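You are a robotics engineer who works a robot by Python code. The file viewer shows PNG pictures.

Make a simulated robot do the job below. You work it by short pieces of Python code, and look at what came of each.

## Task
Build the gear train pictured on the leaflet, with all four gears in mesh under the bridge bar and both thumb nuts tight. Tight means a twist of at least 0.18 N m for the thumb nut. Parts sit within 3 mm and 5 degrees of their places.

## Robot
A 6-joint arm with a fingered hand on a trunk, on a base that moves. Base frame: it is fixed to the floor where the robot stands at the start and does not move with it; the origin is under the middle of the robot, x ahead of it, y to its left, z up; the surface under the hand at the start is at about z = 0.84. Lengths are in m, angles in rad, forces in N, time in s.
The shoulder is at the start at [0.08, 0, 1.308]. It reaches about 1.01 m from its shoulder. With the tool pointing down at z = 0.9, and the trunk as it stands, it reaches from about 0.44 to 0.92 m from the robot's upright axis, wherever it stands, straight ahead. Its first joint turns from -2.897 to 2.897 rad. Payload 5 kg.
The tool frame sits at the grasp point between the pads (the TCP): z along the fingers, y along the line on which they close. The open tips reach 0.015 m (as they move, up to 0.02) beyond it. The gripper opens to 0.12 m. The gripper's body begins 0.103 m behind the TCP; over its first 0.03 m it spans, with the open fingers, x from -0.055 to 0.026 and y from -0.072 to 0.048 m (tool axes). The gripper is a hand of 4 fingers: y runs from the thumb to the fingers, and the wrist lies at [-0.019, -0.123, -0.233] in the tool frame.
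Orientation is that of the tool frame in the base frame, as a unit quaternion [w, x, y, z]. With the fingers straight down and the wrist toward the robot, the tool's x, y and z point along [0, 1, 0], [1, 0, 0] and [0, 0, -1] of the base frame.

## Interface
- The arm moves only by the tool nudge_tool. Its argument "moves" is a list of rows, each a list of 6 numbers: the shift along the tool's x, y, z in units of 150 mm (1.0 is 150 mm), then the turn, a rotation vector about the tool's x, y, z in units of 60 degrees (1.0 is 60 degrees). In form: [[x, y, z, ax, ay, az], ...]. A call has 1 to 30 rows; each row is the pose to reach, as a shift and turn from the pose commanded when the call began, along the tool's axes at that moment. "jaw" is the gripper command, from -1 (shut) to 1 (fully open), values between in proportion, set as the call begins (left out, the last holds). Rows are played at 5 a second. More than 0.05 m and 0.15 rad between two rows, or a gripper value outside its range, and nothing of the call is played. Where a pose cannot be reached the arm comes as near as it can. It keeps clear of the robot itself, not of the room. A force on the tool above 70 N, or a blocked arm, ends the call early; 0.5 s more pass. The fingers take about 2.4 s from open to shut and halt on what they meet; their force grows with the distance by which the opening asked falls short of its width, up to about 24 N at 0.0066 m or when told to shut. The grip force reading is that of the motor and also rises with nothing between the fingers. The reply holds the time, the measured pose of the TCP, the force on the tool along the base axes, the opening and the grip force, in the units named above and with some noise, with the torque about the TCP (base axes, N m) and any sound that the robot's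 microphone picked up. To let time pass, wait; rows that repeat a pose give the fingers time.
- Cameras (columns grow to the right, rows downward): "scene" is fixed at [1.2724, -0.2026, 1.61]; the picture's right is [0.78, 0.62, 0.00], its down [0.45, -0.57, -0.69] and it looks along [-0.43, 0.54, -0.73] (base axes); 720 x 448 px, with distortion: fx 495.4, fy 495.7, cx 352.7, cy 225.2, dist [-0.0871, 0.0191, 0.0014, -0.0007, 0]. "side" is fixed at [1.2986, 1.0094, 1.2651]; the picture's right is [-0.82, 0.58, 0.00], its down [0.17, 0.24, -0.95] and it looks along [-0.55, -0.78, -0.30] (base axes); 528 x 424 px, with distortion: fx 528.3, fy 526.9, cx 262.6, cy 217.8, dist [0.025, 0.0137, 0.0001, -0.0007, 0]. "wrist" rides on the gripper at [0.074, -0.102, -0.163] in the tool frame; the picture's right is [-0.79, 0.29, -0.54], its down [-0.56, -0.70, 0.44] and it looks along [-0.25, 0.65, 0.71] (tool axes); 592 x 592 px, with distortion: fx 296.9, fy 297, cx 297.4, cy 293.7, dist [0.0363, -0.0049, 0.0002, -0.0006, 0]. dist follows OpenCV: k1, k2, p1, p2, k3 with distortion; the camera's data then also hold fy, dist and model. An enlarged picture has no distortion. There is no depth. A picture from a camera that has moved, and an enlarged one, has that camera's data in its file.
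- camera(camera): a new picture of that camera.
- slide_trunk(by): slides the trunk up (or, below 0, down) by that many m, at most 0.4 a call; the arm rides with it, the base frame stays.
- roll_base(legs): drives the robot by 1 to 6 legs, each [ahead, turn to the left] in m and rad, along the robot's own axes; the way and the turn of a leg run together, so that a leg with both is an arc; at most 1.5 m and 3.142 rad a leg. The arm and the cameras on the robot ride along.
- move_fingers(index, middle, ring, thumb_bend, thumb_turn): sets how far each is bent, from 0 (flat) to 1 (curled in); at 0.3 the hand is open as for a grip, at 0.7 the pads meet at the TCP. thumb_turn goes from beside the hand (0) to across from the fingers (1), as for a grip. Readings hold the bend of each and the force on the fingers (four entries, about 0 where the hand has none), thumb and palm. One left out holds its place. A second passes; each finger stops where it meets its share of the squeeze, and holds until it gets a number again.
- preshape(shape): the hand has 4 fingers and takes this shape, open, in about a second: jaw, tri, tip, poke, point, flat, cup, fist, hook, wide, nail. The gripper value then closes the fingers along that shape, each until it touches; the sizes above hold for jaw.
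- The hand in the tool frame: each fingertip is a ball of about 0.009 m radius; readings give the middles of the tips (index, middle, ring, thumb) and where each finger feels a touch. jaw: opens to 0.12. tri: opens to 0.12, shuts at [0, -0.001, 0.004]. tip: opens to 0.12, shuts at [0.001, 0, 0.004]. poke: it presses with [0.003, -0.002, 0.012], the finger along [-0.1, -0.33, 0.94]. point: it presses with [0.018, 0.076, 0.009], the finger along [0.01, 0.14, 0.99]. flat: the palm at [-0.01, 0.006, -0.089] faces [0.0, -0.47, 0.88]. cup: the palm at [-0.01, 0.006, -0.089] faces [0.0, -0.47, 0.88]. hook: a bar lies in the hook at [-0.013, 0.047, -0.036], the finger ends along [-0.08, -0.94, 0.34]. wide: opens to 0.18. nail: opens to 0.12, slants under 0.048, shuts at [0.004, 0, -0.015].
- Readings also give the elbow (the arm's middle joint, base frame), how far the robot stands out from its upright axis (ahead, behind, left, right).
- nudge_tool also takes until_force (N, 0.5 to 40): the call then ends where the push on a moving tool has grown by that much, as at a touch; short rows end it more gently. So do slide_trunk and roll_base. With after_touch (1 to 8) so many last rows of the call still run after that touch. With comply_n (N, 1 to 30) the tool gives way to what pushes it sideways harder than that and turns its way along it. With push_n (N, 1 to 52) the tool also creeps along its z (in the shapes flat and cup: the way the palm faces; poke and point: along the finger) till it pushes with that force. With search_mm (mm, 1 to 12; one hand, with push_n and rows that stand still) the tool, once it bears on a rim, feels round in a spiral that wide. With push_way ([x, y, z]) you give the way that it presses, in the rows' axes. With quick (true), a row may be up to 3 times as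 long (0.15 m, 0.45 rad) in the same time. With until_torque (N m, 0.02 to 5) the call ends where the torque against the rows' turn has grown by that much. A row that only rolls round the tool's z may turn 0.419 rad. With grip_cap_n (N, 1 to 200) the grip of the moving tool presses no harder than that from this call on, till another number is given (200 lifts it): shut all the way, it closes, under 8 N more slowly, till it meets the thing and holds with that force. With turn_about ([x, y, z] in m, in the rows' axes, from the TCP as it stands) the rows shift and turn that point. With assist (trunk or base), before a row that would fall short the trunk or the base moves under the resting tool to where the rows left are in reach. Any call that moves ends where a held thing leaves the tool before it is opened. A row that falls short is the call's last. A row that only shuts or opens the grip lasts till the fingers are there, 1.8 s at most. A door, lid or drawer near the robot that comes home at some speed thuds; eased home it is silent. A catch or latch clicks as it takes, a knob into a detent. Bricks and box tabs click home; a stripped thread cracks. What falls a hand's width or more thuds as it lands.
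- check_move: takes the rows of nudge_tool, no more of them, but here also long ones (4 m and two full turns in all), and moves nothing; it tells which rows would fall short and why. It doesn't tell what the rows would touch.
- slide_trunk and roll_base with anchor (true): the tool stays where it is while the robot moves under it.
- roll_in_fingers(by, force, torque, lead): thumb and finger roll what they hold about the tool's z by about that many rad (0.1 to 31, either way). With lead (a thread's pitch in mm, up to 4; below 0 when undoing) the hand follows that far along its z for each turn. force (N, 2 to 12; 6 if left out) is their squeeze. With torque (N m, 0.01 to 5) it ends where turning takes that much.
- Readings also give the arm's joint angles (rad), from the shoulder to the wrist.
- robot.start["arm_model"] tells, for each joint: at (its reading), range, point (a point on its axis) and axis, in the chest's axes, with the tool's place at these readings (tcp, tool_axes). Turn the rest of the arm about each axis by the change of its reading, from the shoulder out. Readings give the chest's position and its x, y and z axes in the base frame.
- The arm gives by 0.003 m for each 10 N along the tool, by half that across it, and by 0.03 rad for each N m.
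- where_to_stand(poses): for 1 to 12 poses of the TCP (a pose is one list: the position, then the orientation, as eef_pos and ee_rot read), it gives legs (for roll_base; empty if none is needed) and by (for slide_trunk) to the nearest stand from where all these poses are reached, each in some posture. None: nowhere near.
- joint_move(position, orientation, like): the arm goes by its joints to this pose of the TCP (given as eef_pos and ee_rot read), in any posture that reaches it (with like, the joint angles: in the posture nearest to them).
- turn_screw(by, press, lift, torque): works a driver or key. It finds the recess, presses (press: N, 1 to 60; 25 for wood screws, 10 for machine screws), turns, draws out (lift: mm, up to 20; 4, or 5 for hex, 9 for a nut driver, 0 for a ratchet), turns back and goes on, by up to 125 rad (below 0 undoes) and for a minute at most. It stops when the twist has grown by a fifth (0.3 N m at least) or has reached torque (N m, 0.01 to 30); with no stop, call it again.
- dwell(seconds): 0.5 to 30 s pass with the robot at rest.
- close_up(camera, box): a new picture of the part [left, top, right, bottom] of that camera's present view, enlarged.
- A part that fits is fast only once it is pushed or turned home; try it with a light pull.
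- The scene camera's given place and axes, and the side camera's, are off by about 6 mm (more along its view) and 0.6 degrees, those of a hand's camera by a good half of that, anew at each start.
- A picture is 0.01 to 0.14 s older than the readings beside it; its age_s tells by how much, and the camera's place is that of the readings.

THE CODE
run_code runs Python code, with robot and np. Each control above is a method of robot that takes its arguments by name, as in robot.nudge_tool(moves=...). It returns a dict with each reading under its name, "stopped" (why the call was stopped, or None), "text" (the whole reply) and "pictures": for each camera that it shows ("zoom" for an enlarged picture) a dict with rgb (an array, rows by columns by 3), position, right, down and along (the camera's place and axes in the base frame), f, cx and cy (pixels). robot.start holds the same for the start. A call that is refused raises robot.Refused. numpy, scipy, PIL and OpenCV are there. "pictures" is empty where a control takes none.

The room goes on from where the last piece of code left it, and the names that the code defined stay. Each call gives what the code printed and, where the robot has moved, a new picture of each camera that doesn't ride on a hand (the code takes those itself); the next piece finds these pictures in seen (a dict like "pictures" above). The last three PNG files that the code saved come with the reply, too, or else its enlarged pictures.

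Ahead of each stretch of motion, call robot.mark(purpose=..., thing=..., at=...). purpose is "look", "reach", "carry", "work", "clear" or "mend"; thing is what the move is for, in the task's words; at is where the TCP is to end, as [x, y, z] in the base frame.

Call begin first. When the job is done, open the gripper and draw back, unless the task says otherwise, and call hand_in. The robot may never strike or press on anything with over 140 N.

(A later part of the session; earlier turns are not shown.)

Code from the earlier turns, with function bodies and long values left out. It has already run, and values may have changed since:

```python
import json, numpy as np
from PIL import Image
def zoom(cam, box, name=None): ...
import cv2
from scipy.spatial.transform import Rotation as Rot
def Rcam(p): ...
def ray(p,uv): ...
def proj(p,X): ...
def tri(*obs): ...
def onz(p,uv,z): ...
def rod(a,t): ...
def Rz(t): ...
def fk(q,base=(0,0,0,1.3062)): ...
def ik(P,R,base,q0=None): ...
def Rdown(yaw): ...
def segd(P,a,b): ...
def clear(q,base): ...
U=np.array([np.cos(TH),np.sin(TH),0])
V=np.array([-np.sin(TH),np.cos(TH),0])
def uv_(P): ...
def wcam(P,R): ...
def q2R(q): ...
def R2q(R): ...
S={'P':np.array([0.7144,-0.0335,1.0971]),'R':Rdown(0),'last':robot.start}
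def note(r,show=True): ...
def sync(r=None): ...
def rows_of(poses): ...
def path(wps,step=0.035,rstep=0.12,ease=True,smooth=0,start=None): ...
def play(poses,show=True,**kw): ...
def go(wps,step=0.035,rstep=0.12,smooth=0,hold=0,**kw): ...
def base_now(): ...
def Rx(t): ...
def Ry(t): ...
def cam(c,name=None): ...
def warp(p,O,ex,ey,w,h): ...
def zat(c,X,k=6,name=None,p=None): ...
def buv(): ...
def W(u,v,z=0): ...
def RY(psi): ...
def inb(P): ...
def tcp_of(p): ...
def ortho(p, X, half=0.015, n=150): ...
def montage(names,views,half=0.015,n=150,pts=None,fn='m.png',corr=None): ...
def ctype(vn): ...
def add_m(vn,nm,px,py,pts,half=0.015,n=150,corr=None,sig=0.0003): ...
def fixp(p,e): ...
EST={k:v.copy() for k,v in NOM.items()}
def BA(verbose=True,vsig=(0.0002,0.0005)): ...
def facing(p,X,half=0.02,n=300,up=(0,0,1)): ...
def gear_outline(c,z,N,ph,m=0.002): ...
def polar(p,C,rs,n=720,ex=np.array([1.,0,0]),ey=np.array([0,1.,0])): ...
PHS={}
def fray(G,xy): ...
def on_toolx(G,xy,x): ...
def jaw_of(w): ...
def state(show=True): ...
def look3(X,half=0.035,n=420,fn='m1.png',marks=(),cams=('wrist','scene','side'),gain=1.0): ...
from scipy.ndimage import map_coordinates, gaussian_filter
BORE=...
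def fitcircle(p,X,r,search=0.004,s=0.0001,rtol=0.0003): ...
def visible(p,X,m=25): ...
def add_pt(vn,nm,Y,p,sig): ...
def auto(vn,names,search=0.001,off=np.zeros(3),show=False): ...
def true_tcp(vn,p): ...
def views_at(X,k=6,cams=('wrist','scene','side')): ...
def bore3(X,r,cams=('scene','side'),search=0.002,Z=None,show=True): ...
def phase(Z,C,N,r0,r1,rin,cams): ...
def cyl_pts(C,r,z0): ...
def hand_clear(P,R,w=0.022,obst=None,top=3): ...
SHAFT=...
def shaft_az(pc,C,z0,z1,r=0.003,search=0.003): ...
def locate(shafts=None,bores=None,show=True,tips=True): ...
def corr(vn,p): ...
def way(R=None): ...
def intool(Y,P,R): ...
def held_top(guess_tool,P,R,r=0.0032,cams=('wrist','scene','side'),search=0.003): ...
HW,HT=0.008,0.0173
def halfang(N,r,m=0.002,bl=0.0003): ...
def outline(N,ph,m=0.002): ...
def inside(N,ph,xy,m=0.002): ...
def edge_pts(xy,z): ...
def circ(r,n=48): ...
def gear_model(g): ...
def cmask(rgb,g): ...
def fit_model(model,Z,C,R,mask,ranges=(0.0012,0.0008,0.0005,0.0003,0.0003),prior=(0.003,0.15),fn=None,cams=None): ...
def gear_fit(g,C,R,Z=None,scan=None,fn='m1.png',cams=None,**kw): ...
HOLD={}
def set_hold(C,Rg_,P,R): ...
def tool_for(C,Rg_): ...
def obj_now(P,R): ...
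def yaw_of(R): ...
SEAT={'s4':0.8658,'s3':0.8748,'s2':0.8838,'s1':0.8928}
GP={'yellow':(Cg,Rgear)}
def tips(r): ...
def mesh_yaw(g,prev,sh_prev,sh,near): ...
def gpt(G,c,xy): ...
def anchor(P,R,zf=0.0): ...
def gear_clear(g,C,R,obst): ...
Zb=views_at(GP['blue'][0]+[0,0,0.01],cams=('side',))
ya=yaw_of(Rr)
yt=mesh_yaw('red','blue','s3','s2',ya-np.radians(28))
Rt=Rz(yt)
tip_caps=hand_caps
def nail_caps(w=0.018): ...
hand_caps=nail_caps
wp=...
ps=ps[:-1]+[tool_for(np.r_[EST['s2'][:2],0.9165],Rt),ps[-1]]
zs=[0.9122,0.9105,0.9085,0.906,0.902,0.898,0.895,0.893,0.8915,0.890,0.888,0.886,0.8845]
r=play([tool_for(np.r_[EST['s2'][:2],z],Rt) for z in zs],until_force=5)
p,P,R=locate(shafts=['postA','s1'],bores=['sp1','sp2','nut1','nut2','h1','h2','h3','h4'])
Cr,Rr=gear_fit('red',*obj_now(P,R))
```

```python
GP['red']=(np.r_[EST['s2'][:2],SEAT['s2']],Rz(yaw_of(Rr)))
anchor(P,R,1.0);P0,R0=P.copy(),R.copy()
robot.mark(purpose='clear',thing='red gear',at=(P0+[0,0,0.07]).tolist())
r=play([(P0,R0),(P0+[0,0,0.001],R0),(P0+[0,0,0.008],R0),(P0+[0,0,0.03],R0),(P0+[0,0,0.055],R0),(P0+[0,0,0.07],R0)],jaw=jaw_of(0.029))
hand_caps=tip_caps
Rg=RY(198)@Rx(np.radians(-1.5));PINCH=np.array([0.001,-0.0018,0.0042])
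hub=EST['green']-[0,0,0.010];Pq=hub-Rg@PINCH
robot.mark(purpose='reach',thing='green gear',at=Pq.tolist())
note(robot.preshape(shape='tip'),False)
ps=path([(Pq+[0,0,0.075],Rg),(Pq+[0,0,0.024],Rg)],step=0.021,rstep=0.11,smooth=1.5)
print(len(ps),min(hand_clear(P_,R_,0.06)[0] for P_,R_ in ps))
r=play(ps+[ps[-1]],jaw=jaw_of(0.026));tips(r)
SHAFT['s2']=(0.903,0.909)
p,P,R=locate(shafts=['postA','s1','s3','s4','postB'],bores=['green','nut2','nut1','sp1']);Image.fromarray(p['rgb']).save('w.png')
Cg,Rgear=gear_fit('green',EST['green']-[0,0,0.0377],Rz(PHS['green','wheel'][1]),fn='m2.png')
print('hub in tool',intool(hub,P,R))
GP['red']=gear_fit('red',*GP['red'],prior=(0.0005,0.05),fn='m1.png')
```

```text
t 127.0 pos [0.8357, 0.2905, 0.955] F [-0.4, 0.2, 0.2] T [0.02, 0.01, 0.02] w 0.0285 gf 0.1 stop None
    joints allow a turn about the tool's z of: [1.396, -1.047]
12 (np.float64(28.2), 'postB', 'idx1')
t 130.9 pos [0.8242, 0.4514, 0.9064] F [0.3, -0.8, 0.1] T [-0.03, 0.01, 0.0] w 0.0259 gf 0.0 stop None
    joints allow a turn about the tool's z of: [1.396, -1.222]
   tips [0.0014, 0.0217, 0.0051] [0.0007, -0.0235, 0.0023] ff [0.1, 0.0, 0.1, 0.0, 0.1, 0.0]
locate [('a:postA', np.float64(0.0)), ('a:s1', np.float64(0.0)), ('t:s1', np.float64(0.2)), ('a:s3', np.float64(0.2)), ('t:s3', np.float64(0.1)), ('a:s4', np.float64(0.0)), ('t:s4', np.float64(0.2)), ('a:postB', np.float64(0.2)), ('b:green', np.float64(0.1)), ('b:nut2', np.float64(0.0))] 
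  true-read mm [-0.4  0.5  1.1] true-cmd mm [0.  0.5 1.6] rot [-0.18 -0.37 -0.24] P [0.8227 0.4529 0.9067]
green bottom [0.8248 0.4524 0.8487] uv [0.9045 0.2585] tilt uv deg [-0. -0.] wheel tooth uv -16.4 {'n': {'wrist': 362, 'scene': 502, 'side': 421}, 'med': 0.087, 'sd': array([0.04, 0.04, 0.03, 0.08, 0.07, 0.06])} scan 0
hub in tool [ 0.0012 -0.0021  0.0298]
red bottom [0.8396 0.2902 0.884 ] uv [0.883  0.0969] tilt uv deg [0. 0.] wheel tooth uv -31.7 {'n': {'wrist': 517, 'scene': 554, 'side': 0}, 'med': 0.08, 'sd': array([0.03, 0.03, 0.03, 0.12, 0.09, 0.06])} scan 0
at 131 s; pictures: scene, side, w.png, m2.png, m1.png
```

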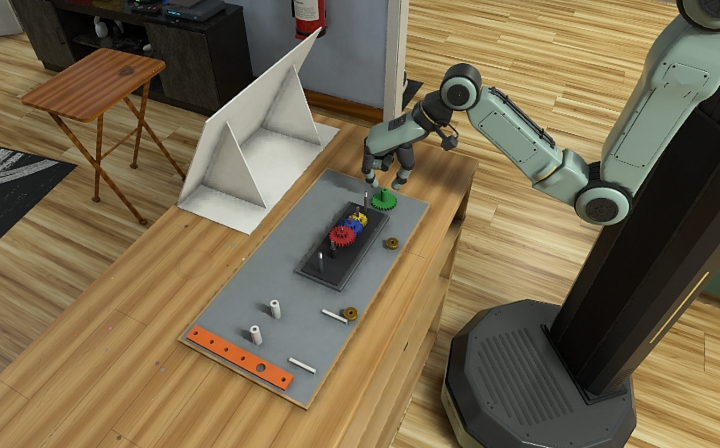

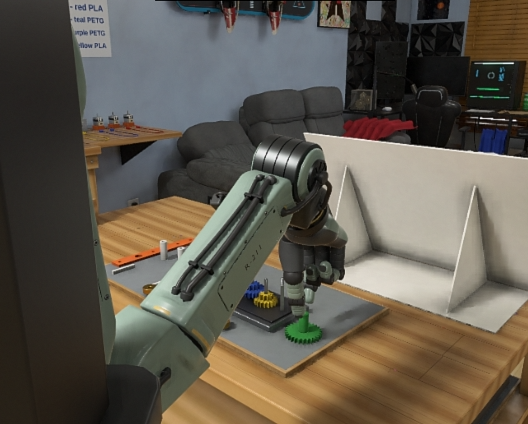

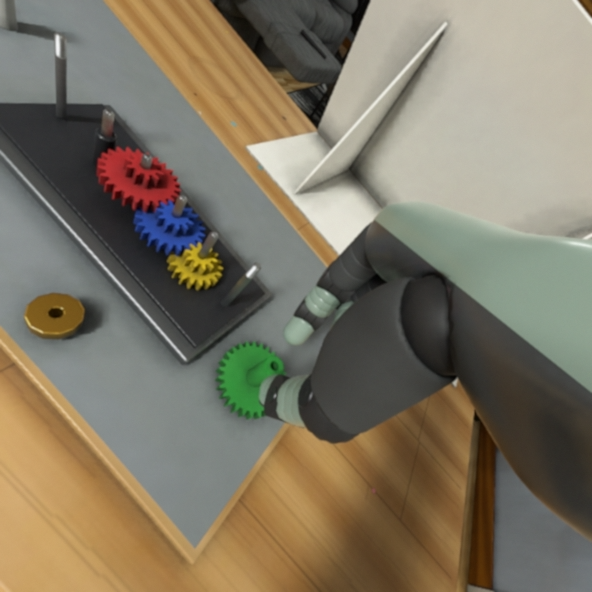

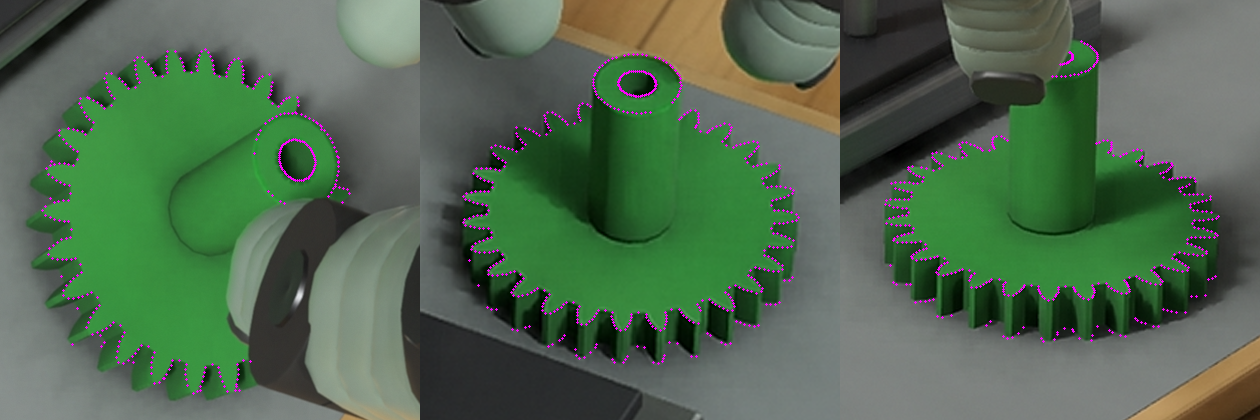

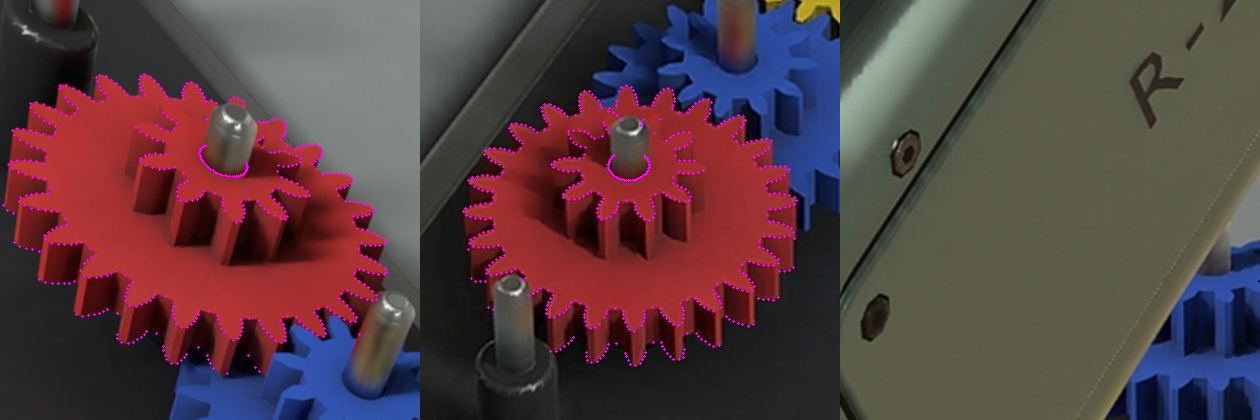

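```python
S['P']=S['P']+np.array([0.8,0.8,0.5])*(P-S['P']);S['R']=R.copy()
r=play([(Pq+[0,0,dz],Rg) for dz in (0.018,0.010,0.004,0.001,0.0)])
r=play([(S['P'],S['R'])]*2,jaw=-1,grip_cap_n=8);tips(r)
p,P,R=locate(shafts=['postA','s1','s3','s4','postB'],bores=['nut2','nut1','sp1'])
Cg,Rgear=gear_fit('green',Cg,Rgear)
print('hub in tool',intool(Cg+Rgear[:,2]*0.028,P,R))
```

```text
t 132.3 pos [0.8247, 0.4549, 0.8799] F [0.4, -0.4, -0.2] T [0.0, 0.02, 0.0] w 0.0259 gf 0.1 stop None
    joints allow a turn about the tool's z of: [1.571, -1.222]
t 134.0 pos [0.8247, 0.4549, 0.8801] F [-0.6, 0.6, -0.6] T [-0.01, 0.02, -0.03] w 0.008 gf 7.4 stop None
    mean force: [-0.13, -0.19, 0.15]
    touch: [[0.0021, 0.0046, 0.0052], -, -, [0.0008, -0.0095, 0.0043]]
    joints allow a turn about the tool's z of: [1.571, -1.222]
   tips [0.0028, 0.0103, 0.0048] [-0.0006, -0.0167, 0.0024] ff [7.2, 0.1, 0.1, 0.1, 7.1, 0.0]
locate [('a:s1', np.float64(0.1)), ('t:s1', np.float64(0.2)), ('a:s3', np.float64(0.2)), ('t:s3', np.float64(0.2)), ('a:s4', np.float64(0.0)), ('t:s4', np.float64(0.2)), ('a:postB', np.float64(0.2)), ('t:postB', np.float64(0.3)), ('b:nut2', np.float64(0.0))] 
  true-read mm [0.5 1.  0.1] true-cmd mm [ 0.2  2.  -1.1] rot [ 0.29  0.01 -0.26] P [0.8229 0.4545 0.88  ]
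green bottom [0.8247 0.4529 0.8484] uv [0.9045 0.2589] tilt uv deg [1.8 0.6] wheel tooth uv -15.4 {'n': {'wrist': 147, 'scene': 264, 'side': 283}, 'med': 0.175, 'sd': array([0.06, 0.11, 0.06, 0.19, 0.14, 0.17])} scan 0
hub in tool [ 0.0023 -0.0017  0.0036]
at 134 s; pictures: scene, side, m1.png
```

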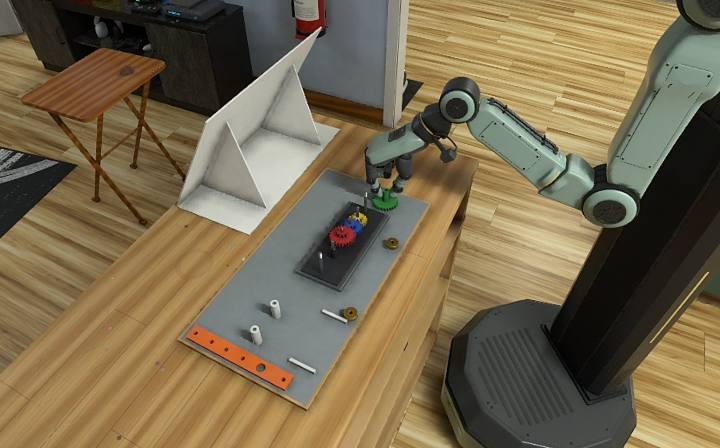

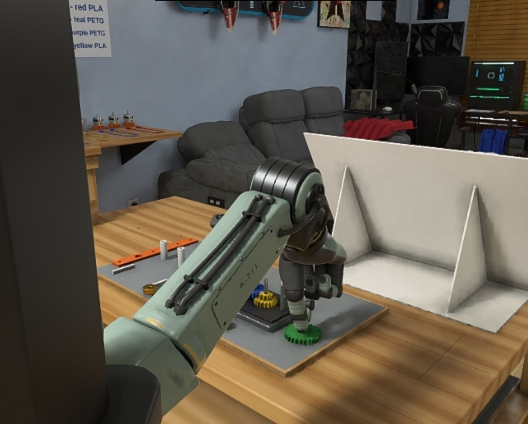

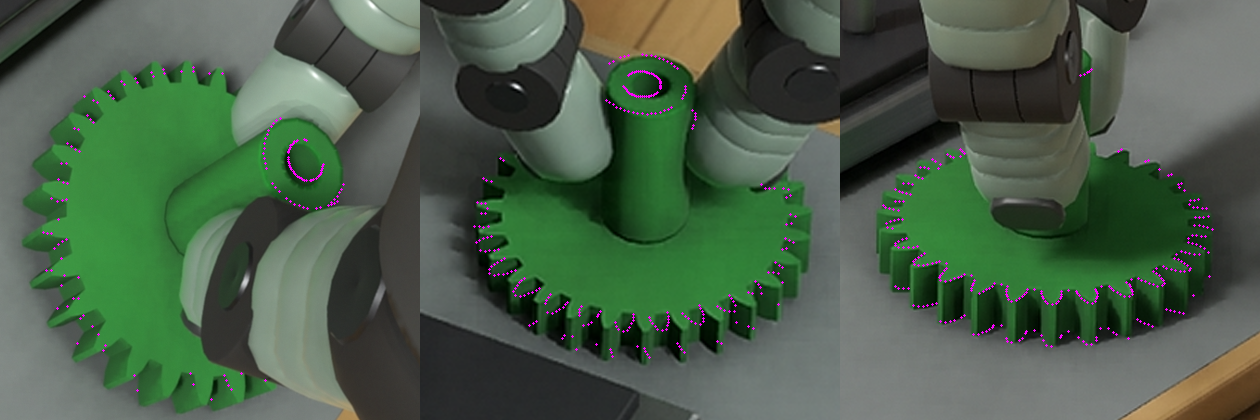

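```python
top,_=bore3(EST['green']+0.002*U,0.00317,cams=('wrist','scene'),search=0.003)
Cg,Rgear=gear_fit('green',np.r_[top[:2],0.8488],Rz(PHS['green','wheel'][1]),scan=[0,3,-3,6,-6],fn='m2.png')
print('hub in tool',intool(Cg+Rgear[:,2]*0.028,P,R))
set_hold(Cg,Rgear,P,R);anchor(P,R,0.7)
ya=yaw_of(Rgear);yt=mesh_yaw('green','red','s2','s1',ya+np.radians(2));Rt=Rz(yt);print('psi',198+np.degrees(yt-ya))
robot.mark(purpose='carry',thing='green gear',at=tool_for(np.r_[EST['s1'][:2],SEAT['s1']],Rt)[0].tolist())
wp=[tool_for(np.r_[Cg[:2],0.86],Rgear),tool_for(np.r_[Cg[:2],0.932],Rz(ya)),tool_for(W(0.89,0.17,0.938),Rt),tool_for(np.r_[EST['s1'][:2],0.928],Rt),tool_for(np.r_[EST['s1'][:2],0.9142],Rt)]
ps=path(wp,step=0.022,smooth=1.0);ps=[tool_for(np.r_[Cg[:2],0.853],Rgear)]+ps[:-1]+[tool_for(np.r_[EST['s1'][:2],0.9165],Rt),ps[-1]]
cl=min(gear_clear('green',*obj_now(*a),['postA','postB','s1','s2','s3','s4']) for a in ps);print(len(ps),cl,max(ik(*a,base_now(),S['last']['joint angles'])[1] for a in ps))
```

```text
wrist [0.24 0.92] 3.27 0.36
  scene [0.31 1.15] 3.2 0.42
  -> [0.8271 0.4538 0.8871] [0.9071 0.2593] [0.0, 0.0]
green bottom [0.8272 0.454  0.8489] uv [0.9072 0.2595] tilt uv deg [-0.2 -0.3] wheel tooth uv -12.9 {'n': {'wrist': 347, 'scene': 412, 'side': 390}, 'med': 0.08, 'sd': array([0.04, 0.05, 0.03, 0.1 , 0.07, 0.08])} scan 3
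hub in tool [ 0.0027 -0.0033  0.003 ]
psi 195.91936621585393
17 (np.float64(6.8), 's2') 1.1733818709885977e-08
at 134 s; pictures: m2.png
```

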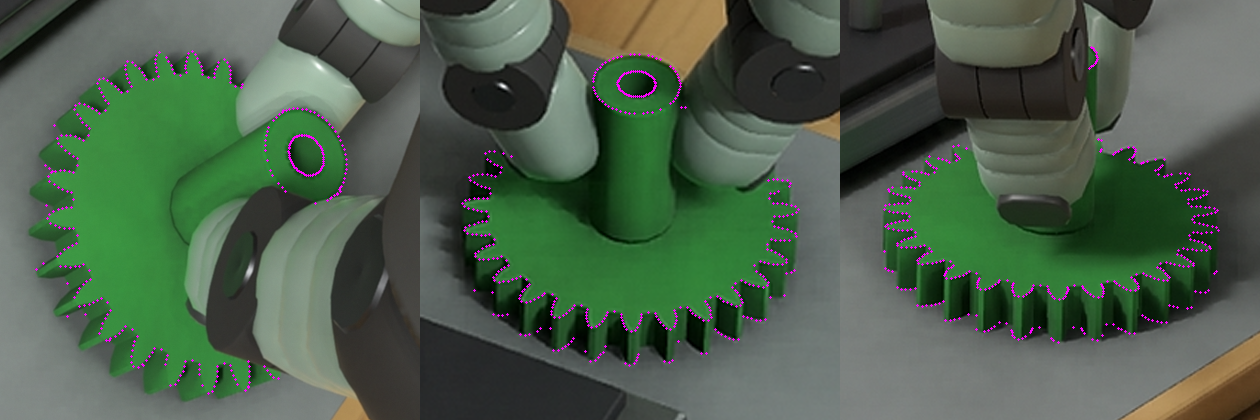

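```python
r=play(ps,grip_cap_n=6);tips(r)
STATIC=['nut1','nut2','sp1','sp2','h1','h2','h3','h4']
p,P,R=locate(shafts=['postA'])
Cg,Rgear=gear_fit('green',*obj_now(P,R),ranges=(0.002,0.0012,0.0008,0.0005,0.0003),scan=[0,4,-4])
print('hub in tool',intool(Cg+Rgear[:,2]*0.028,P,R),'in-hand turn',np.degrees(Rot.from_matrix(R.T@Rgear@HOLD['R'].T).as_rotvec()),'off mm',((Cg-EST['s1'])*1000).round(2),'yaw err',np.degrees(yaw_of(Rgear)-yt))
```

```text
t 137.9 pos [0.8456, 0.2551, 0.9447] F [-0.4, 0.6, -0.5] T [-0.03, 0.01, 0.01] w 0.0068 gf 6.2 stop None
    touch: [[0.0016, 0.0043, 0.0056], -, -, [0.0015, -0.0085, 0.0036]]
    joints allow a turn about the tool's z of: [1.047, -1.745]
   tips [0.0026, 0.0119, 0.005] [0.0, -0.0171, 0.0045] ff [5.7, 0.0, 0.0, 0.0, 5.5, 0.0]
locate [('a:postA', np.float64(0.2)), ('t:postA', np.float64(0.1)), ('b:nut1', np.float64(0.1)), ('b:sp1', np.float64(0.0)), ('b:sp2', np.float64(0.0)), ('b:h1', np.float64(0.1)), ('b:h2', np.float64(0.1)), ('b:h3', np.float64(0.0)), ('b:h4', np.float64(0.1))] 
  true-read mm [-1.8  0.8  0.4] true-cmd mm [ 1.3 -0.2  0.2] rot [0.12 0.07 0.46] P [0.8439 0.2547 0.9455]
green bottom [0.8482 0.2541 0.9138] uv [0.8834 0.0599] tilt uv deg [-1.  -0.6] wheel tooth uv -15.9 {'n': {'wrist': 367, 'scene': 435, 'side': 405}, 'med': 0.08, 'sd': array([0.04, 0.05, 0.03, 0.09, 0.07, 0.08])} scan -4
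hub in tool [ 0.0027 -0.0031  0.0036] in-hand turn [ 1.1274 -0.1969  1.3676] off mm [1.43 0.07 3.09] yaw err -0.9113288620877248
at 138 s; pictures: scene, side, m1.png
```

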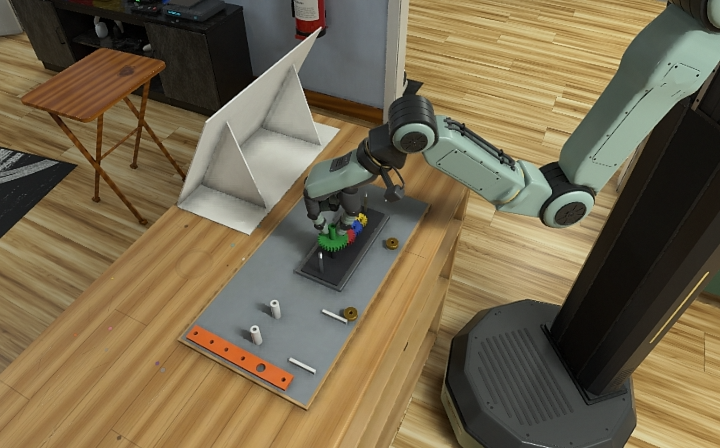

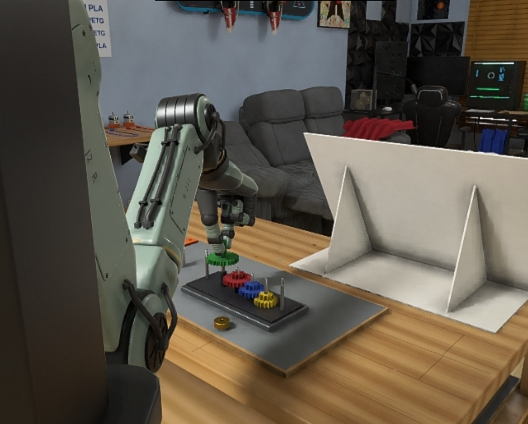

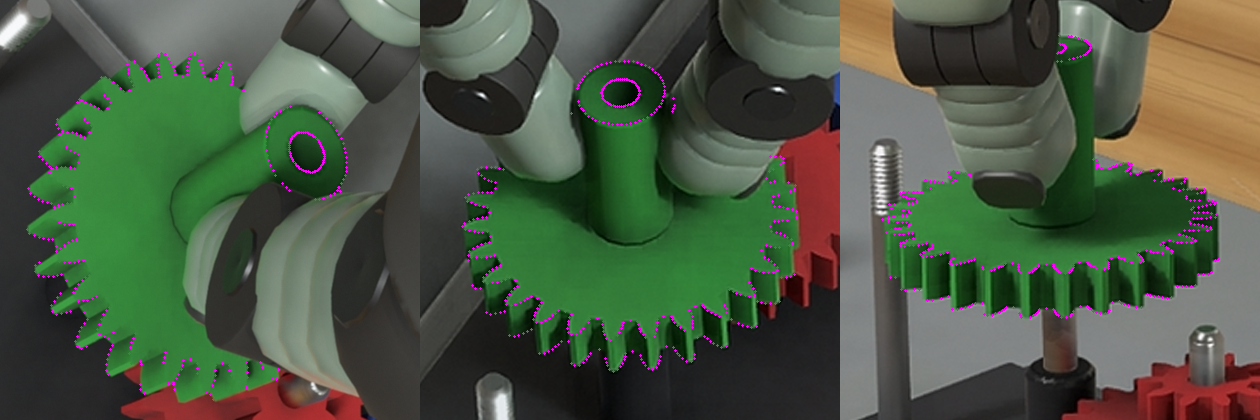

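```python
SO=np.array([-0.00025,-0.00025])
set_hold(Cg,Rgear,P,R);S['P']=S['P']+0.9*(P-S['P']);S['R']=R.copy()
zs=[0.9132,0.912,0.9108,0.9093,0.9075,0.905,0.903,0.9015,0.900,0.8985,0.8965,0.8945,0.8933]
r=play([tool_for(np.r_[EST['s1'][:2]+SO,z],Rt) for z in zs],until_force=5);tips(r)
p,P,R=locate(shafts=['postA'])
Cg,Rgear=gear_fit('green',*obj_now(P,R),ranges=(0.002,0.0012,0.0008,0.0005,0.0003),scan=[0,4,-4])
print('hub in tool',intool(Cg+Rgear[:,2]*0.028,P,R),'off mm',((Cg-EST['s1'])*1000).round(2),'yaw err',np.degrees(yaw_of(Rgear)-yt))
```

```text
t 140.8 pos [0.8443, 0.2532, 0.9247] F [-0.1, 0.6, 0.1] T [0.01, -0.02, 0.0] w 0.0068 gf 6.7 stop None
    touch: [[0.0018, 0.005, 0.0053], -, -, [0.0009, -0.0081, 0.0043]]
    joints allow a turn about the tool's z of: [1.222, -1.745]
   tips [0.0026, 0.0119, 0.005] [0.0, -0.0171, 0.0045] ff [5.5, 0.0, 0.0, 0.1, 6.0, 0.1]
locate [('a:postA', np.float64(0.0)), ('t:postA', np.float64(0.0)), ('b:nut1', np.float64(0.0)), ('b:sp1', np.float64(0.1)), ('b:sp2', np.float64(0.1)), ('b:h1', np.float64(0.0)), ('b:h2', np.float64(0.0)), ('b:h3', np.float64(0.1)), ('b:h4', np.float64(0.1))] 
  true-read mm [-0.1 -0.2 -0.1] true-cmd mm [-0.2 -0.2  0.1] rot [-0.08  0.04 -0.45] P [0.8425 0.2545 0.9252]
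green bottom [0.8468 0.2541 0.8939] uv [0.8821 0.0601] tilt uv deg [-0.5 -0.9] wheel tooth uv -15.5 {'n': {'wrist': 362, 'scene': 433, 'side': 378}, 'med': 0.08, 'sd': array([0.04, 0.05, 0.03, 0.09, 0.07, 0.08])} scan 0
hub in tool [ 0.0028 -0.0033  0.0031] off mm [  0.06   0.01 -16.75] yaw err -0.5295077195567791
at 141 s; pictures: scene, side, m1.png
```

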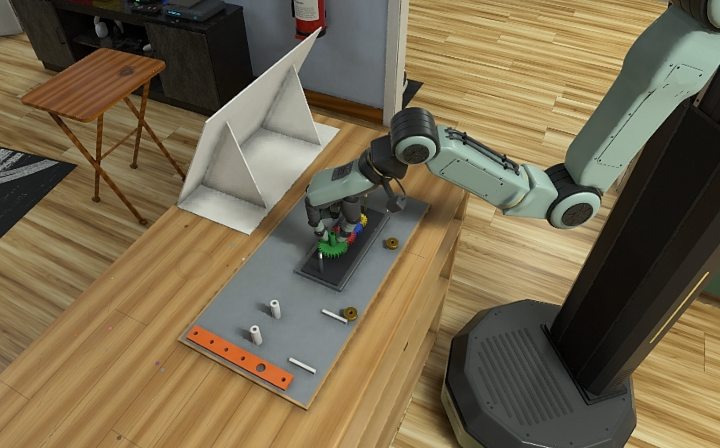

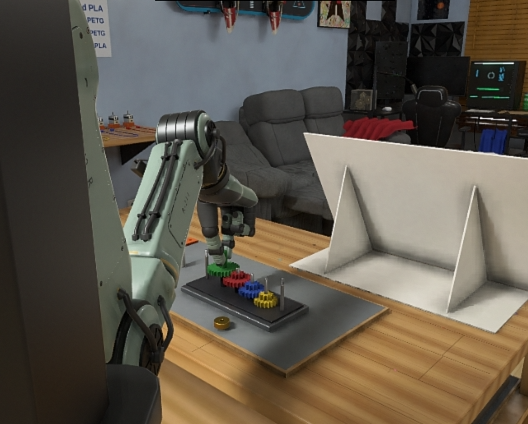

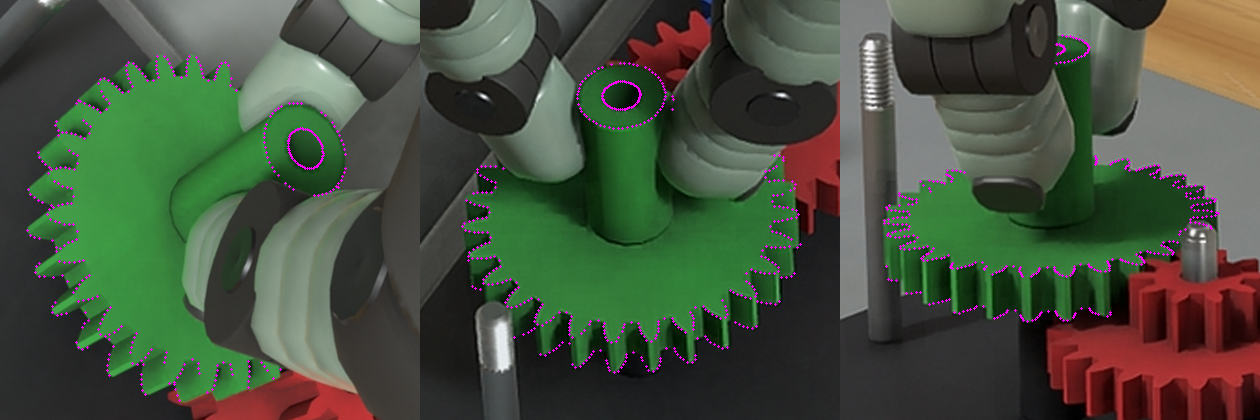

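```python
anchor(P,R,1.0);P0,R0=P.copy(),R.copy()
robot.mark(purpose='clear',thing='green gear',at=(P0+[0,0,0.04]).tolist())
r=play([(P0,R0),(P0,R0),(P0+[0,0,0.008],R0),(P0+[0,0,0.025],R0),(P0+[0,0,0.038],R0)],jaw=jaw_of(0.026))
Rg=RY(192)@Ry(-np.radians(10))@Rx(np.radians(-1.5));PINCH=np.array([0.0012,-0.0024,0.0042])
sp=EST['sp1']-[0,0,0.008];Pq=sp-Rg@PINCH
robot.mark(purpose='reach',thing='spacer',at=Pq.tolist())
ps=path([(Pq+[0,0,0.075]+0.03*V,Rg),(Pq+[0,0,0.045],Rg),(Pq+[0,0,0.023],Rg)],step=0.028,rstep=0.11,smooth=1.2)
r=play(ps+[ps[-1]]);tips(r)
p,P,R=locate(shafts=[],bores=['sp1','sp2','h1','h2','h3','h4','h5']);Image.fromarray(p['rgb']).save('w.png')
print('spacer in tool',intool(sp,P,R))
def cyl_model(circles,sil,occ):
    def gen(o):
        E=[edge_pts(circ(r,48),z) for r,z in circles];X=[e[0] for e in E];T=[e[1] for e in E]
        for r,z0,z1 in sil:
            a=np.arctan2(o[1],o[0]);zs=np.linspace(z0,z1,24)
            for s in (1,-1):
                X.append(np.c_[np.full(24,r*np.cos(a+s*np.pi/2)),np.full(24,r*np.sin(a+s*np.pi/2)),zs]);T.append(np.tile([0,0,1.],(24,1)))
        return np.vstack(X),np.vstack(T)
    return gen,None,occ
def fit_model(model,Z,C,R,mask,ranges=(0.0012,0.0008,0.0005,0.0003,0.0003),prior=(0.003,0.15),fn=None,cams=None,gmin=0.05):
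    X0_,T0_,occ=model;cams=cams or list(Z);data={}
    for c in cams:
        pc=corr(c,Z[c]);L=gaussian_filter(np.log(pc['rgb'].astype(float)+20),(1,1,0));M=cv2.dilate(mask(pc['rgb']).astype(np.uint8),np.ones((3,3)))
        data[c]=(pc,L,M)
    C0,R0=C.copy(),R.copy();used={}
    for rg in ranges:
        J=[];res=[];wt=[]
        for c,(pc,L,M) in data.items():
            o=R.T@(pc['position']-C);X,T=X0_(o) if callable(X0_) else (X0_,T0_)
            d=o-X;d/=np.linalg.norm(d,axis=1,keepdims=True)
            vis=~occ(X[:,None,:]+d[:,None,:]*np.r_[0.0004,0.0008,np.arange(0.0013,0.06,0.0008)][None,:,None]).any(1)
            Xw=C+X[vis]@R.T;Tw=T[vis]@R.T;uv=proj(pc,Xw);t=proj(pc,Xw+Tw*1e-4)-uv;tl=np.linalg.norm(t,axis=1,keepdims=True);t/=tl;n=np.c_[-t[:,1],t[:,0]]
            sc=pc['f']/((C-pc['position'])@Rcam(pc)[:,2]);k=max(2,int(rg*sc));ss=np.arange(-k-1,k+1.01,0.5)
            px=uv[:,None,:]+ss[None,:,None]*n[:,None,:];h,w=M.shape
            ok=(px.min((1,2))>1)&(px[...,0].max(1)<w-2)&(px[...,1].max(1)<h-2)
            pr=np.stack([map_coordinates(L[...,i],[px[...,1],px[...,0]],order=1) for i in range(3)],-1)
            gr=np.linalg.norm(pr[:,2:]-pr[:,:-2],axis=2);s2=ss[1:-1];i=np.argmax(gr*np.exp(-(s2/(1.5*k))**2),1);ar=np.arange(len(i));off=s2[i];gm=gr[ar,i]
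            mm=lambda a:map_coordinates(M,[a[:,1],a[:,0]],order=0)
            ok&=(gm>gmin)&(i>0)&(i<len(s2)-1)&(mm(uv+off[:,None]*n)>0)&(mm(uv)+mm(uv+2*n)+mm(uv-2*n)>0)
            Jc=[]
            for j in range(6):
                e=np.zeros(6);e[j]=1e-5;Jc.append((((proj(pc,Xw+e[:3]+np.cross(e[3:],Xw-C))-uv)/1e-5)*n).sum(1)/sc)
            J.append(np.array(Jc).T[ok]);res.append(off[ok]/sc);wt.append(np.minimum(gm[ok]/0.15,1));used[c]=uv[ok]
        J=np.vstack(J);res=np.concatenate(res);wt=np.concatenate(wt);x=np.zeros(6)
        x0=np.r_[C-C0,Rot.from_matrix(R@R0.T).as_rotvec()];Wp=np.diag(1/np.repeat(prior,3)**2)
        for it in range(8):
            w=wt/(1+((res-J@x)/(rg*0.35))**2)/0.0004**2;H=J.T@(J*w[:,None])+Wp;x=np.linalg.solve(H,J.T@(w*res)-Wp@x0)
        C=C+x[:3];R=Rot.from_rotvec(x[3:]).as_matrix()@R
    info=dict(n={c:len(u) for c,u in used.items()},med=round(float(np.median(abs(res-J@x)))*1000,3),sd=(np.sqrt(np.diag(np.linalg.inv(H)))*[1e3,1e3,1e3,57.3,57.3,57.3]).round(2))
    if fn:
        ims=[]
        for c,(pc,L,M) in data.items():
            u=used[c];cx,cy=proj(pc,C+R@X.mean(0))[0];sc=pc['f']/((C-pc['position'])@Rcam(pc)[:,2]);hh=(np.linalg.norm(X-X.mean(0),axis=1).max()+0.006)*sc;kk=210/hh
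            A=np.array([[kk,0,210-cx*kk],[0,kk,210-cy*kk]]);im=cv2.warpAffine(pc['rgb'],A,(420,420),flags=cv2.INTER_CUBIC)
            for a in u: cv2.circle(im,(int(round(a[0]*kk+A[0,2])),int(round(a[1]*kk+A[1,2]))),1,(255,0,255),-1)
            ims.append(im)
        Image.fromarray(np.hstack(ims)).save(fn)
    return C,R,info
HS=0.0402;RS=0.0074
MSP=cyl_model([(0.00335,HS),(RS,HS),(RS,0)],[(RS,0.002,HS-0.002)],lambda X:(X[...,2]>0)&(X[...,2]<HS)&(np.hypot(X[...,0],X[...,1])<RS-0.0001))
def whitemask(rgb):
    h=cv2.cvtColor(rgb,cv2.COLOR_RGB2HSV).astype(int);r_,g_=rgb[...,0].astype(int),rgb[...,1].astype(int)
    return (h[...,1]<30)&(h[...,2]>70)&(g_-r_<6)
def sp_fit(C,R,cams=('wrist','scene','side'),fn='m1.png',**kw):
    Z=views_at(C+R[:,2]*0.02,cams=cams)
    C,R,info=fit_model(MSP,Z,C,R,whitemask,fn=fn,gmin=0.025,**kw);R=Rot.from_rotvec(np.cross([0,0,1.],R[:,2])).as_matrix()
    print('spacer bottom',C,uv_(C),'tilt uv deg',np.degrees(uv_(R[:,2])).round(1),info);return C,R
Cs,Rs=sp_fit(EST['sp1']-[0,0,HS],np.eye(3))
GP['green']=gear_fit('green',np.r_[EST['s1'][:2],0.893],Rz(yaw_of(Rgear)),Z=views_at(EST['s1'],cams=('scene','side')),fn='m2.png')
```

```text
t 143.3 pos [0.8428, 0.2528, 0.9628] F [-0.3, -0.6, -0.6] T [-0.06, 0.01, 0.0] w 0.0265 gf 0.2 stop None
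    joints allow a turn about the tool's z of: [1.047, -1.571]
t 145.6 pos [0.8488, 0.0905, 0.9102] F [-0.8, 0.6, 0.2] T [-0.02, 0.0, -0.02] w 0.0265 gf 0.0 stop None
    joints allow a turn about the tool's z of: [1.222, -2.094]
   tips [0.001, 0.0218, 0.0045] [0.0004, -0.0229, 0.0041] ff [0.0, 0.0, 0.1, 0.0, 0.0, 0.0]
locate [('b:sp1', np.float64(0.1)), ('b:sp2', np.float64(0.0)), ('b:h1', np.float64(0.0)), ('b:h2', np.float64(0.0)), ('b:h3', np.float64(0.0)), ('b:h4', np.float64(0.0)), ('b:h5', np.float64(0.0))] 
  true-read mm [-1.4 -1.2  0.4] true-cmd mm [ 0.1 -0.8  0.8] rot [ 0.03 -0.01  0.3 ] P [0.8465 0.091  0.9094]
spacer in tool [ 0.0046 -0.0033  0.0277]
spacer bottom [0.8485 0.0923 0.8491] [ 0.8479 -0.098 ] tilt uv deg [ 0.3 -0.1] {'n': {'wrist': 165, 'scene': 159, 'side': 163}, 'med': 0.086, 'sd': array([0.09, 0.08, 0.05, 0.15, 0.15, 7.3 ])}
green bottom [0.8451 0.2514 0.8917] uv [0.8798 0.058 ] tilt uv deg [-0.1  0.1] wheel tooth uv -15.8 {'n': {'scene': 0, 'side': 465}, 'med': 0.002, 'sd': array([0.67, 1.1 , 0.52, 0.12, 0.11, 0.16])} scan 0
at 146 s; pictures: scene, side, w.png, m1.png, m2.png
```

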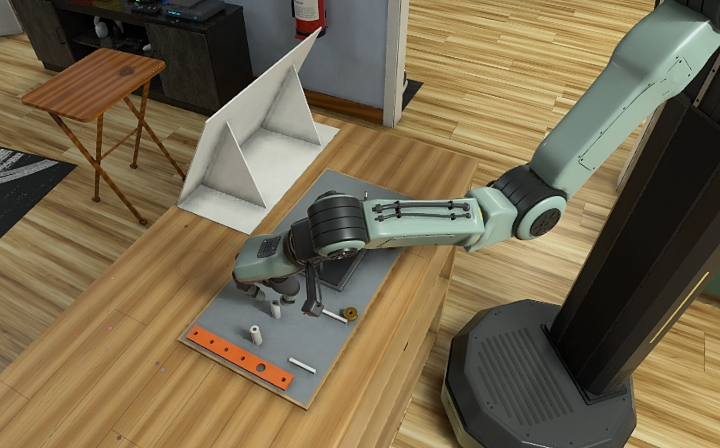

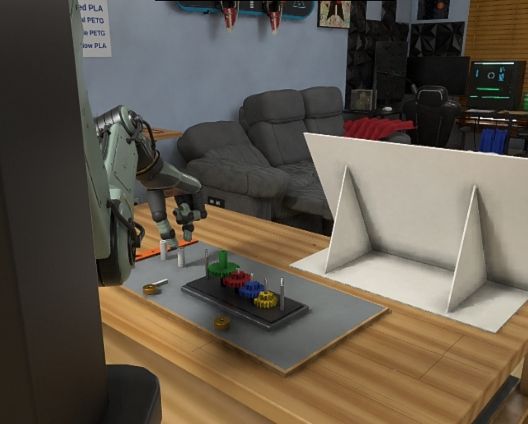

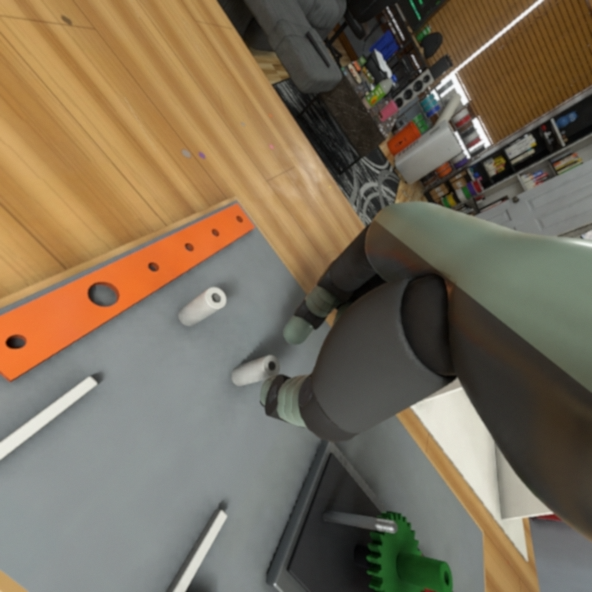

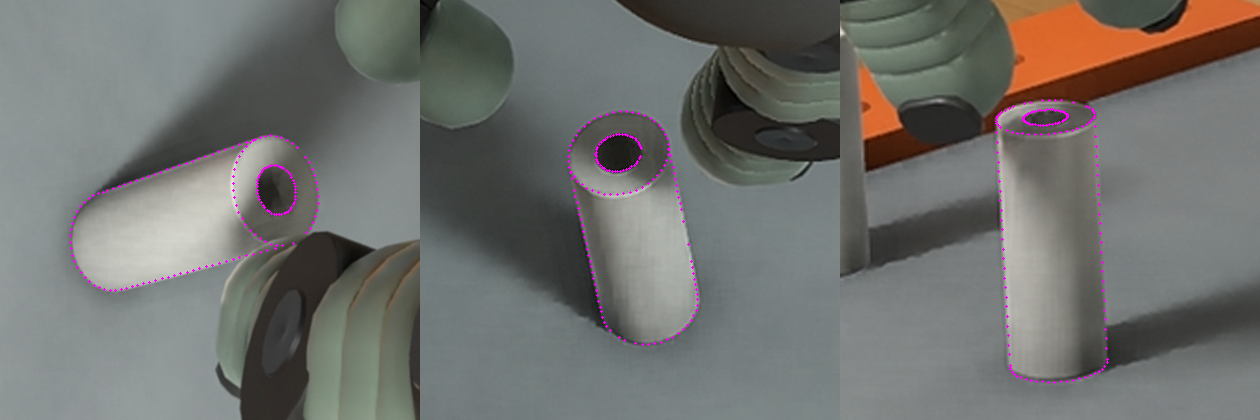

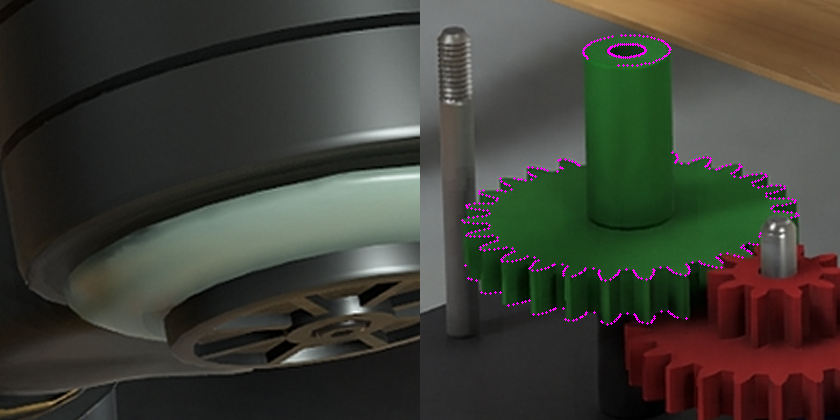

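```python
PINCH=np.array([0.002,-0.003,0.0042]);Pq=sp-Rg@PINCH
S['P']=S['P']+np.array([0.8,0.8,0.5])*(P-S['P']);S['R']=R.copy()
r=play([(Pq+[0,0,dz],Rg) for dz in (0.017,0.010,0.004,0.001,0.0)])
p,P,R=locate(shafts=[],bores=['sp1','sp2','h1','h2','h3','h4','h5'],show=False)
e=intool(sp,P,R)-PINCH;print('err in tool',e)
if np.hypot(e[0],e[1])>0.0009:
    r=play([(S['P']+0.9*(R@e),S['R'])]*2)
r=play([(S['P'],S['R'])]*2,jaw=-1,grip_cap_n=5);tips(r)
p,P,R=locate(shafts=[],bores=['sp2','h1','h2','h3','h4','h5'])
Cs,Rs=sp_fit(Cs,Rs,ranges=(0.0025,0.0015,0.001,0.0006,0.0004,0.0003))
print('spacer in tool',intool(Cs+Rs[:,2]*(HS-0.008),P,R))
```

```text
t 147.0 pos [0.8483, 0.0916, 0.8853] F [-0.1, -0.2, -0.6] T [-0.02, 0.03, 0.02] w 0.0265 gf 0.1 stop None
    joints allow a turn about the tool's z of: [1.047, -2.094]
err in tool [-0.0004  0.0011 -0.0005]
t 147.5 pos [0.8476, 0.0927, 0.8858] F [0.0, 0.6, 0.0] T [0.02, 0.0, 0.0] w 0.0265 gf 0.2 stop None
    joints allow a turn about the tool's z of: [1.047, -2.094]
t 149.2 pos [0.8476, 0.0928, 0.8856] F [0.4, 0.1, 0.0] T [-0.03, 0.01, -0.02] w 0.0094 gf 4.7 stop None
    mean force: [0.05, -0.08, 0.14]
    touch: [[0.0003, 0.0077, 0.0042], -, -, [0.0011, -0.0072, 0.004]]
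    joints allow a turn about the tool's z of: [1.047, -2.094]
   tips [0.0019, 0.0139, 0.0052] [-0.0002, -0.015, 0.0038] ff [4.6, 0.1, 0.0, 0.0, 4.7, 0.0]
locate [('b:sp2', np.float64(0.1)), ('b:h1', np.float64(0.1)), ('b:h2', np.float64(0.0)), ('b:h3', np.float64(0.0)), ('b:h4', np.float64(0.0)), ('b:h5', np.float64(0.1))] 
  true-read mm [-1.3  0.2 -0.5] true-cmd mm [ 1.5  1.  -0.1] rot [ 0.06  0.01 -0.21] P [0.8461 0.0931 0.8863]
spacer bottom [0.849  0.0924 0.8494] [ 0.8484 -0.098 ] tilt uv deg [-1.9 -0.7] {'n': {'wrist': 91, 'scene': 93, 'side': 110}, 'med': 0.147, 'sd': array([0.1 , 0.08, 0.07, 0.27, 0.26, 7.48])}
spacer in tool [ 0.0028 -0.0014  0.0043]
at 149 s; pictures: scene, side, m1.png
```

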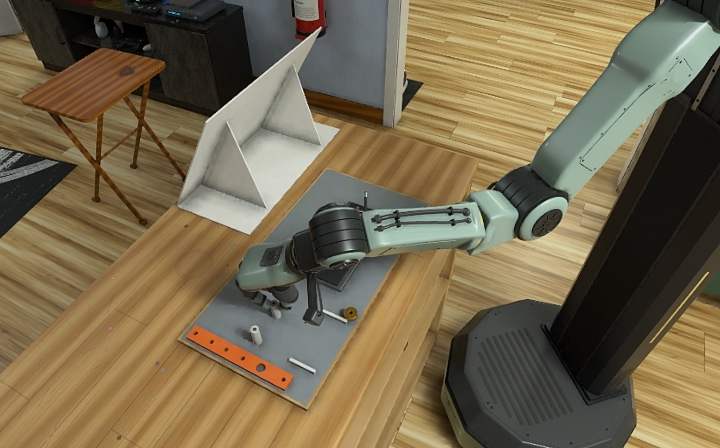

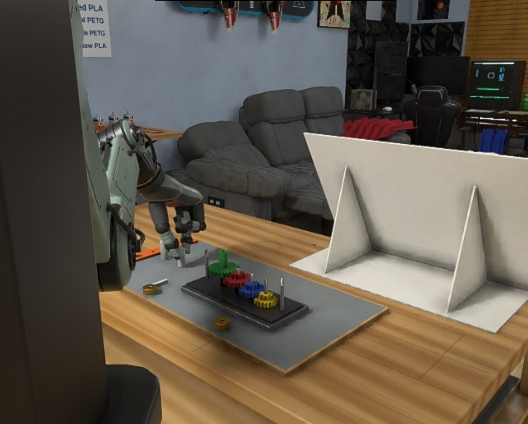

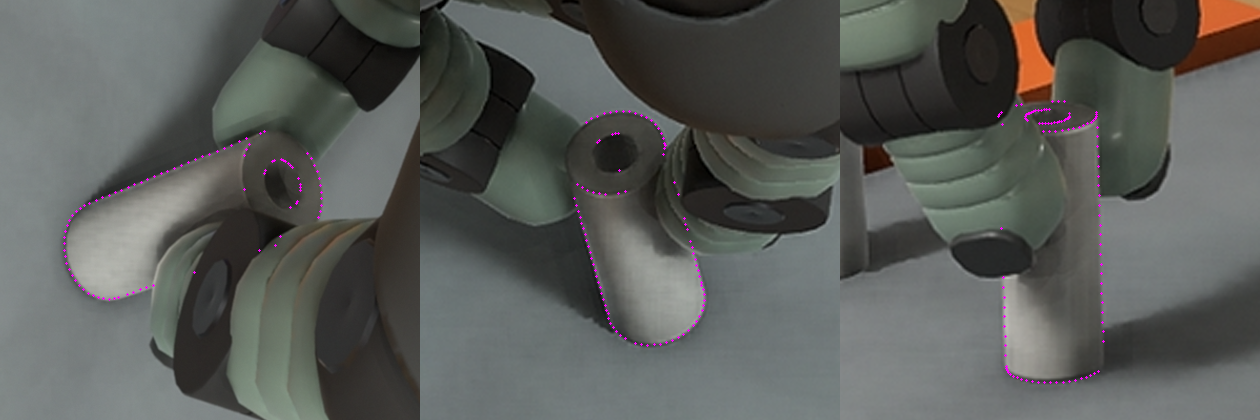

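```python
def whitemask(rgb):
    h=cv2.cvtColor(rgb,cv2.COLOR_RGB2HSV).astype(int);r_,g_=rgb[...,0].astype(int),rgb[...,1].astype(int)
    return (h[...,1]<32)&(h[...,2]>40)&(g_-r_<5)
Cs,Rs=sp_fit(Cs,Rs,fn=None)
set_hold(Cs,Rs,P,R);anchor(P,R,0.7);Rt=np.eye(3);post='postB'
robot.mark(purpose='carry',thing='spacer',at=tool_for(np.r_[EST[post][:2],0.865],Rt)[0].tolist())
wp=[tool_for(np.r_[Cs[:2],0.885],Rt),tool_for(W(0.845,-0.01,0.93),Rt),tool_for(W(0.855,0.13,0.938),Rt),tool_for(np.r_[EST[post][:2],0.937],Rt),tool_for(np.r_[EST[post][:2],0.9268],Rt)]
ps=path(wp,step=0.03,smooth=1.0);ps=[tool_for(np.r_[Cs[:2],0.854],Rs)]+ps[:-1]+[tool_for(np.r_[EST[post][:2],0.929],Rt),ps[-1]]
print(len(ps),max(ik(*a,base_now(),S['last']['joint angles'])[1] for a in ps),[np.r_[uv_(obj_now(*a)[0]),obj_now(*a)[0][2]].round(3).tolist() for a in ps])
r=play(ps);tips(r)
EST['hub']=np.r_[EST['s1'][:2]+SO,0.9312];BORE['hub']=0.0032
p,P,R=locate(shafts=['postA','s3','s4'],bores=['nut1','nut2','sp2','hub']);Image.fromarray(p['rgb']).save('w.png')
Cs,Rs=sp_fit(*obj_now(P,R),ranges=(0.0025,0.0015,0.001,0.0006,0.0004,0.0003))
print('spacer in tool',intool(Cs+Rs[:,2]*(HS-0.008),P,R),'off mm',((Cs-EST[post])*1000).round(2))
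```

```text
spacer bottom [0.849  0.0924 0.8494] [ 0.8484 -0.098 ] tilt uv deg [-1.9 -0.6] {'n': {'wrist': 144, 'scene': 155, 'side': 139}, 'med': 0.149, 'sd': array([0.09, 0.08, 0.06, 0.24, 0.22, 7.49])}
16 2.447734450987261e-08 [[0.848, -0.098, 0.854], [0.848, -0.098, 0.865], [0.848, -0.086, 0.886], [0.847, -0.065, 0.902], [0.846, -0.04, 0.915], [0.846, -0.013, 0.925], [0.847, 0.014, 0.931], [0.849, 0.042, 0.933], [0.851, 0.071, 0.935], [0.853, 0.099, 0.936], [0.857, 0.127, 0.937], [0.866, 0.154, 0.938], [0.877, 0.179, 0.936], [0.885, 0.198, 0.934], [0.886, 0.201, 0.929], [0.886, 0.201, 0.927]]
t 152.9 pos [0.8177, 0.3924, 0.9647] F [-0.3, -0.4, 0.0] T [0.02, -0.02, 0.01] w 0.0095 gf 4.8 stop None
    touch: [[0.0019, 0.0065, 0.0053], -, -, [0.0005, -0.0072, 0.0043]]
    joints allow a turn about the tool's z of: [1.047, -1.222]
   tips [0.0019, 0.0139, 0.0052] [0.0003, -0.014, 0.0031] ff [5.0, 0.0, 0.0, 0.1, 5.0, 0.1]
locate [('a:postA', np.float64(0.1)), ('t:postA', np.float64(0.3)), ('a:s3', np.float64(0.1)), ('t:s3', np.float64(0.3)), ('a:s4', np.float64(0.1)), ('t:s4', np.float64(0.5)), ('b:nut2', np.float64(0.0)), ('b:hub', np.float64(0.1))] 
  true-read mm [-0.4  0.2 -0.4] true-cmd mm [-1.6  0.1  1.2] rot [-0.26 -0.18  0.03] P [0.8165 0.3935 0.965 ]
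spacer bottom [0.8187 0.3923 0.9276] [0.8852 0.2011] tilt uv deg [-1.2  0. ] {'n': {'wrist': 137, 'scene': 137, 'side': 96}, 'med': 0.159, 'sd': array([0.11, 0.1 , 0.08, 0.22, 0.21, 7.88])}
spacer in tool [ 0.0027 -0.0011  0.0048] off mm [-1.27  0.26  4.66]
at 153 s; pictures: scene, side, w.png, m1.png
```

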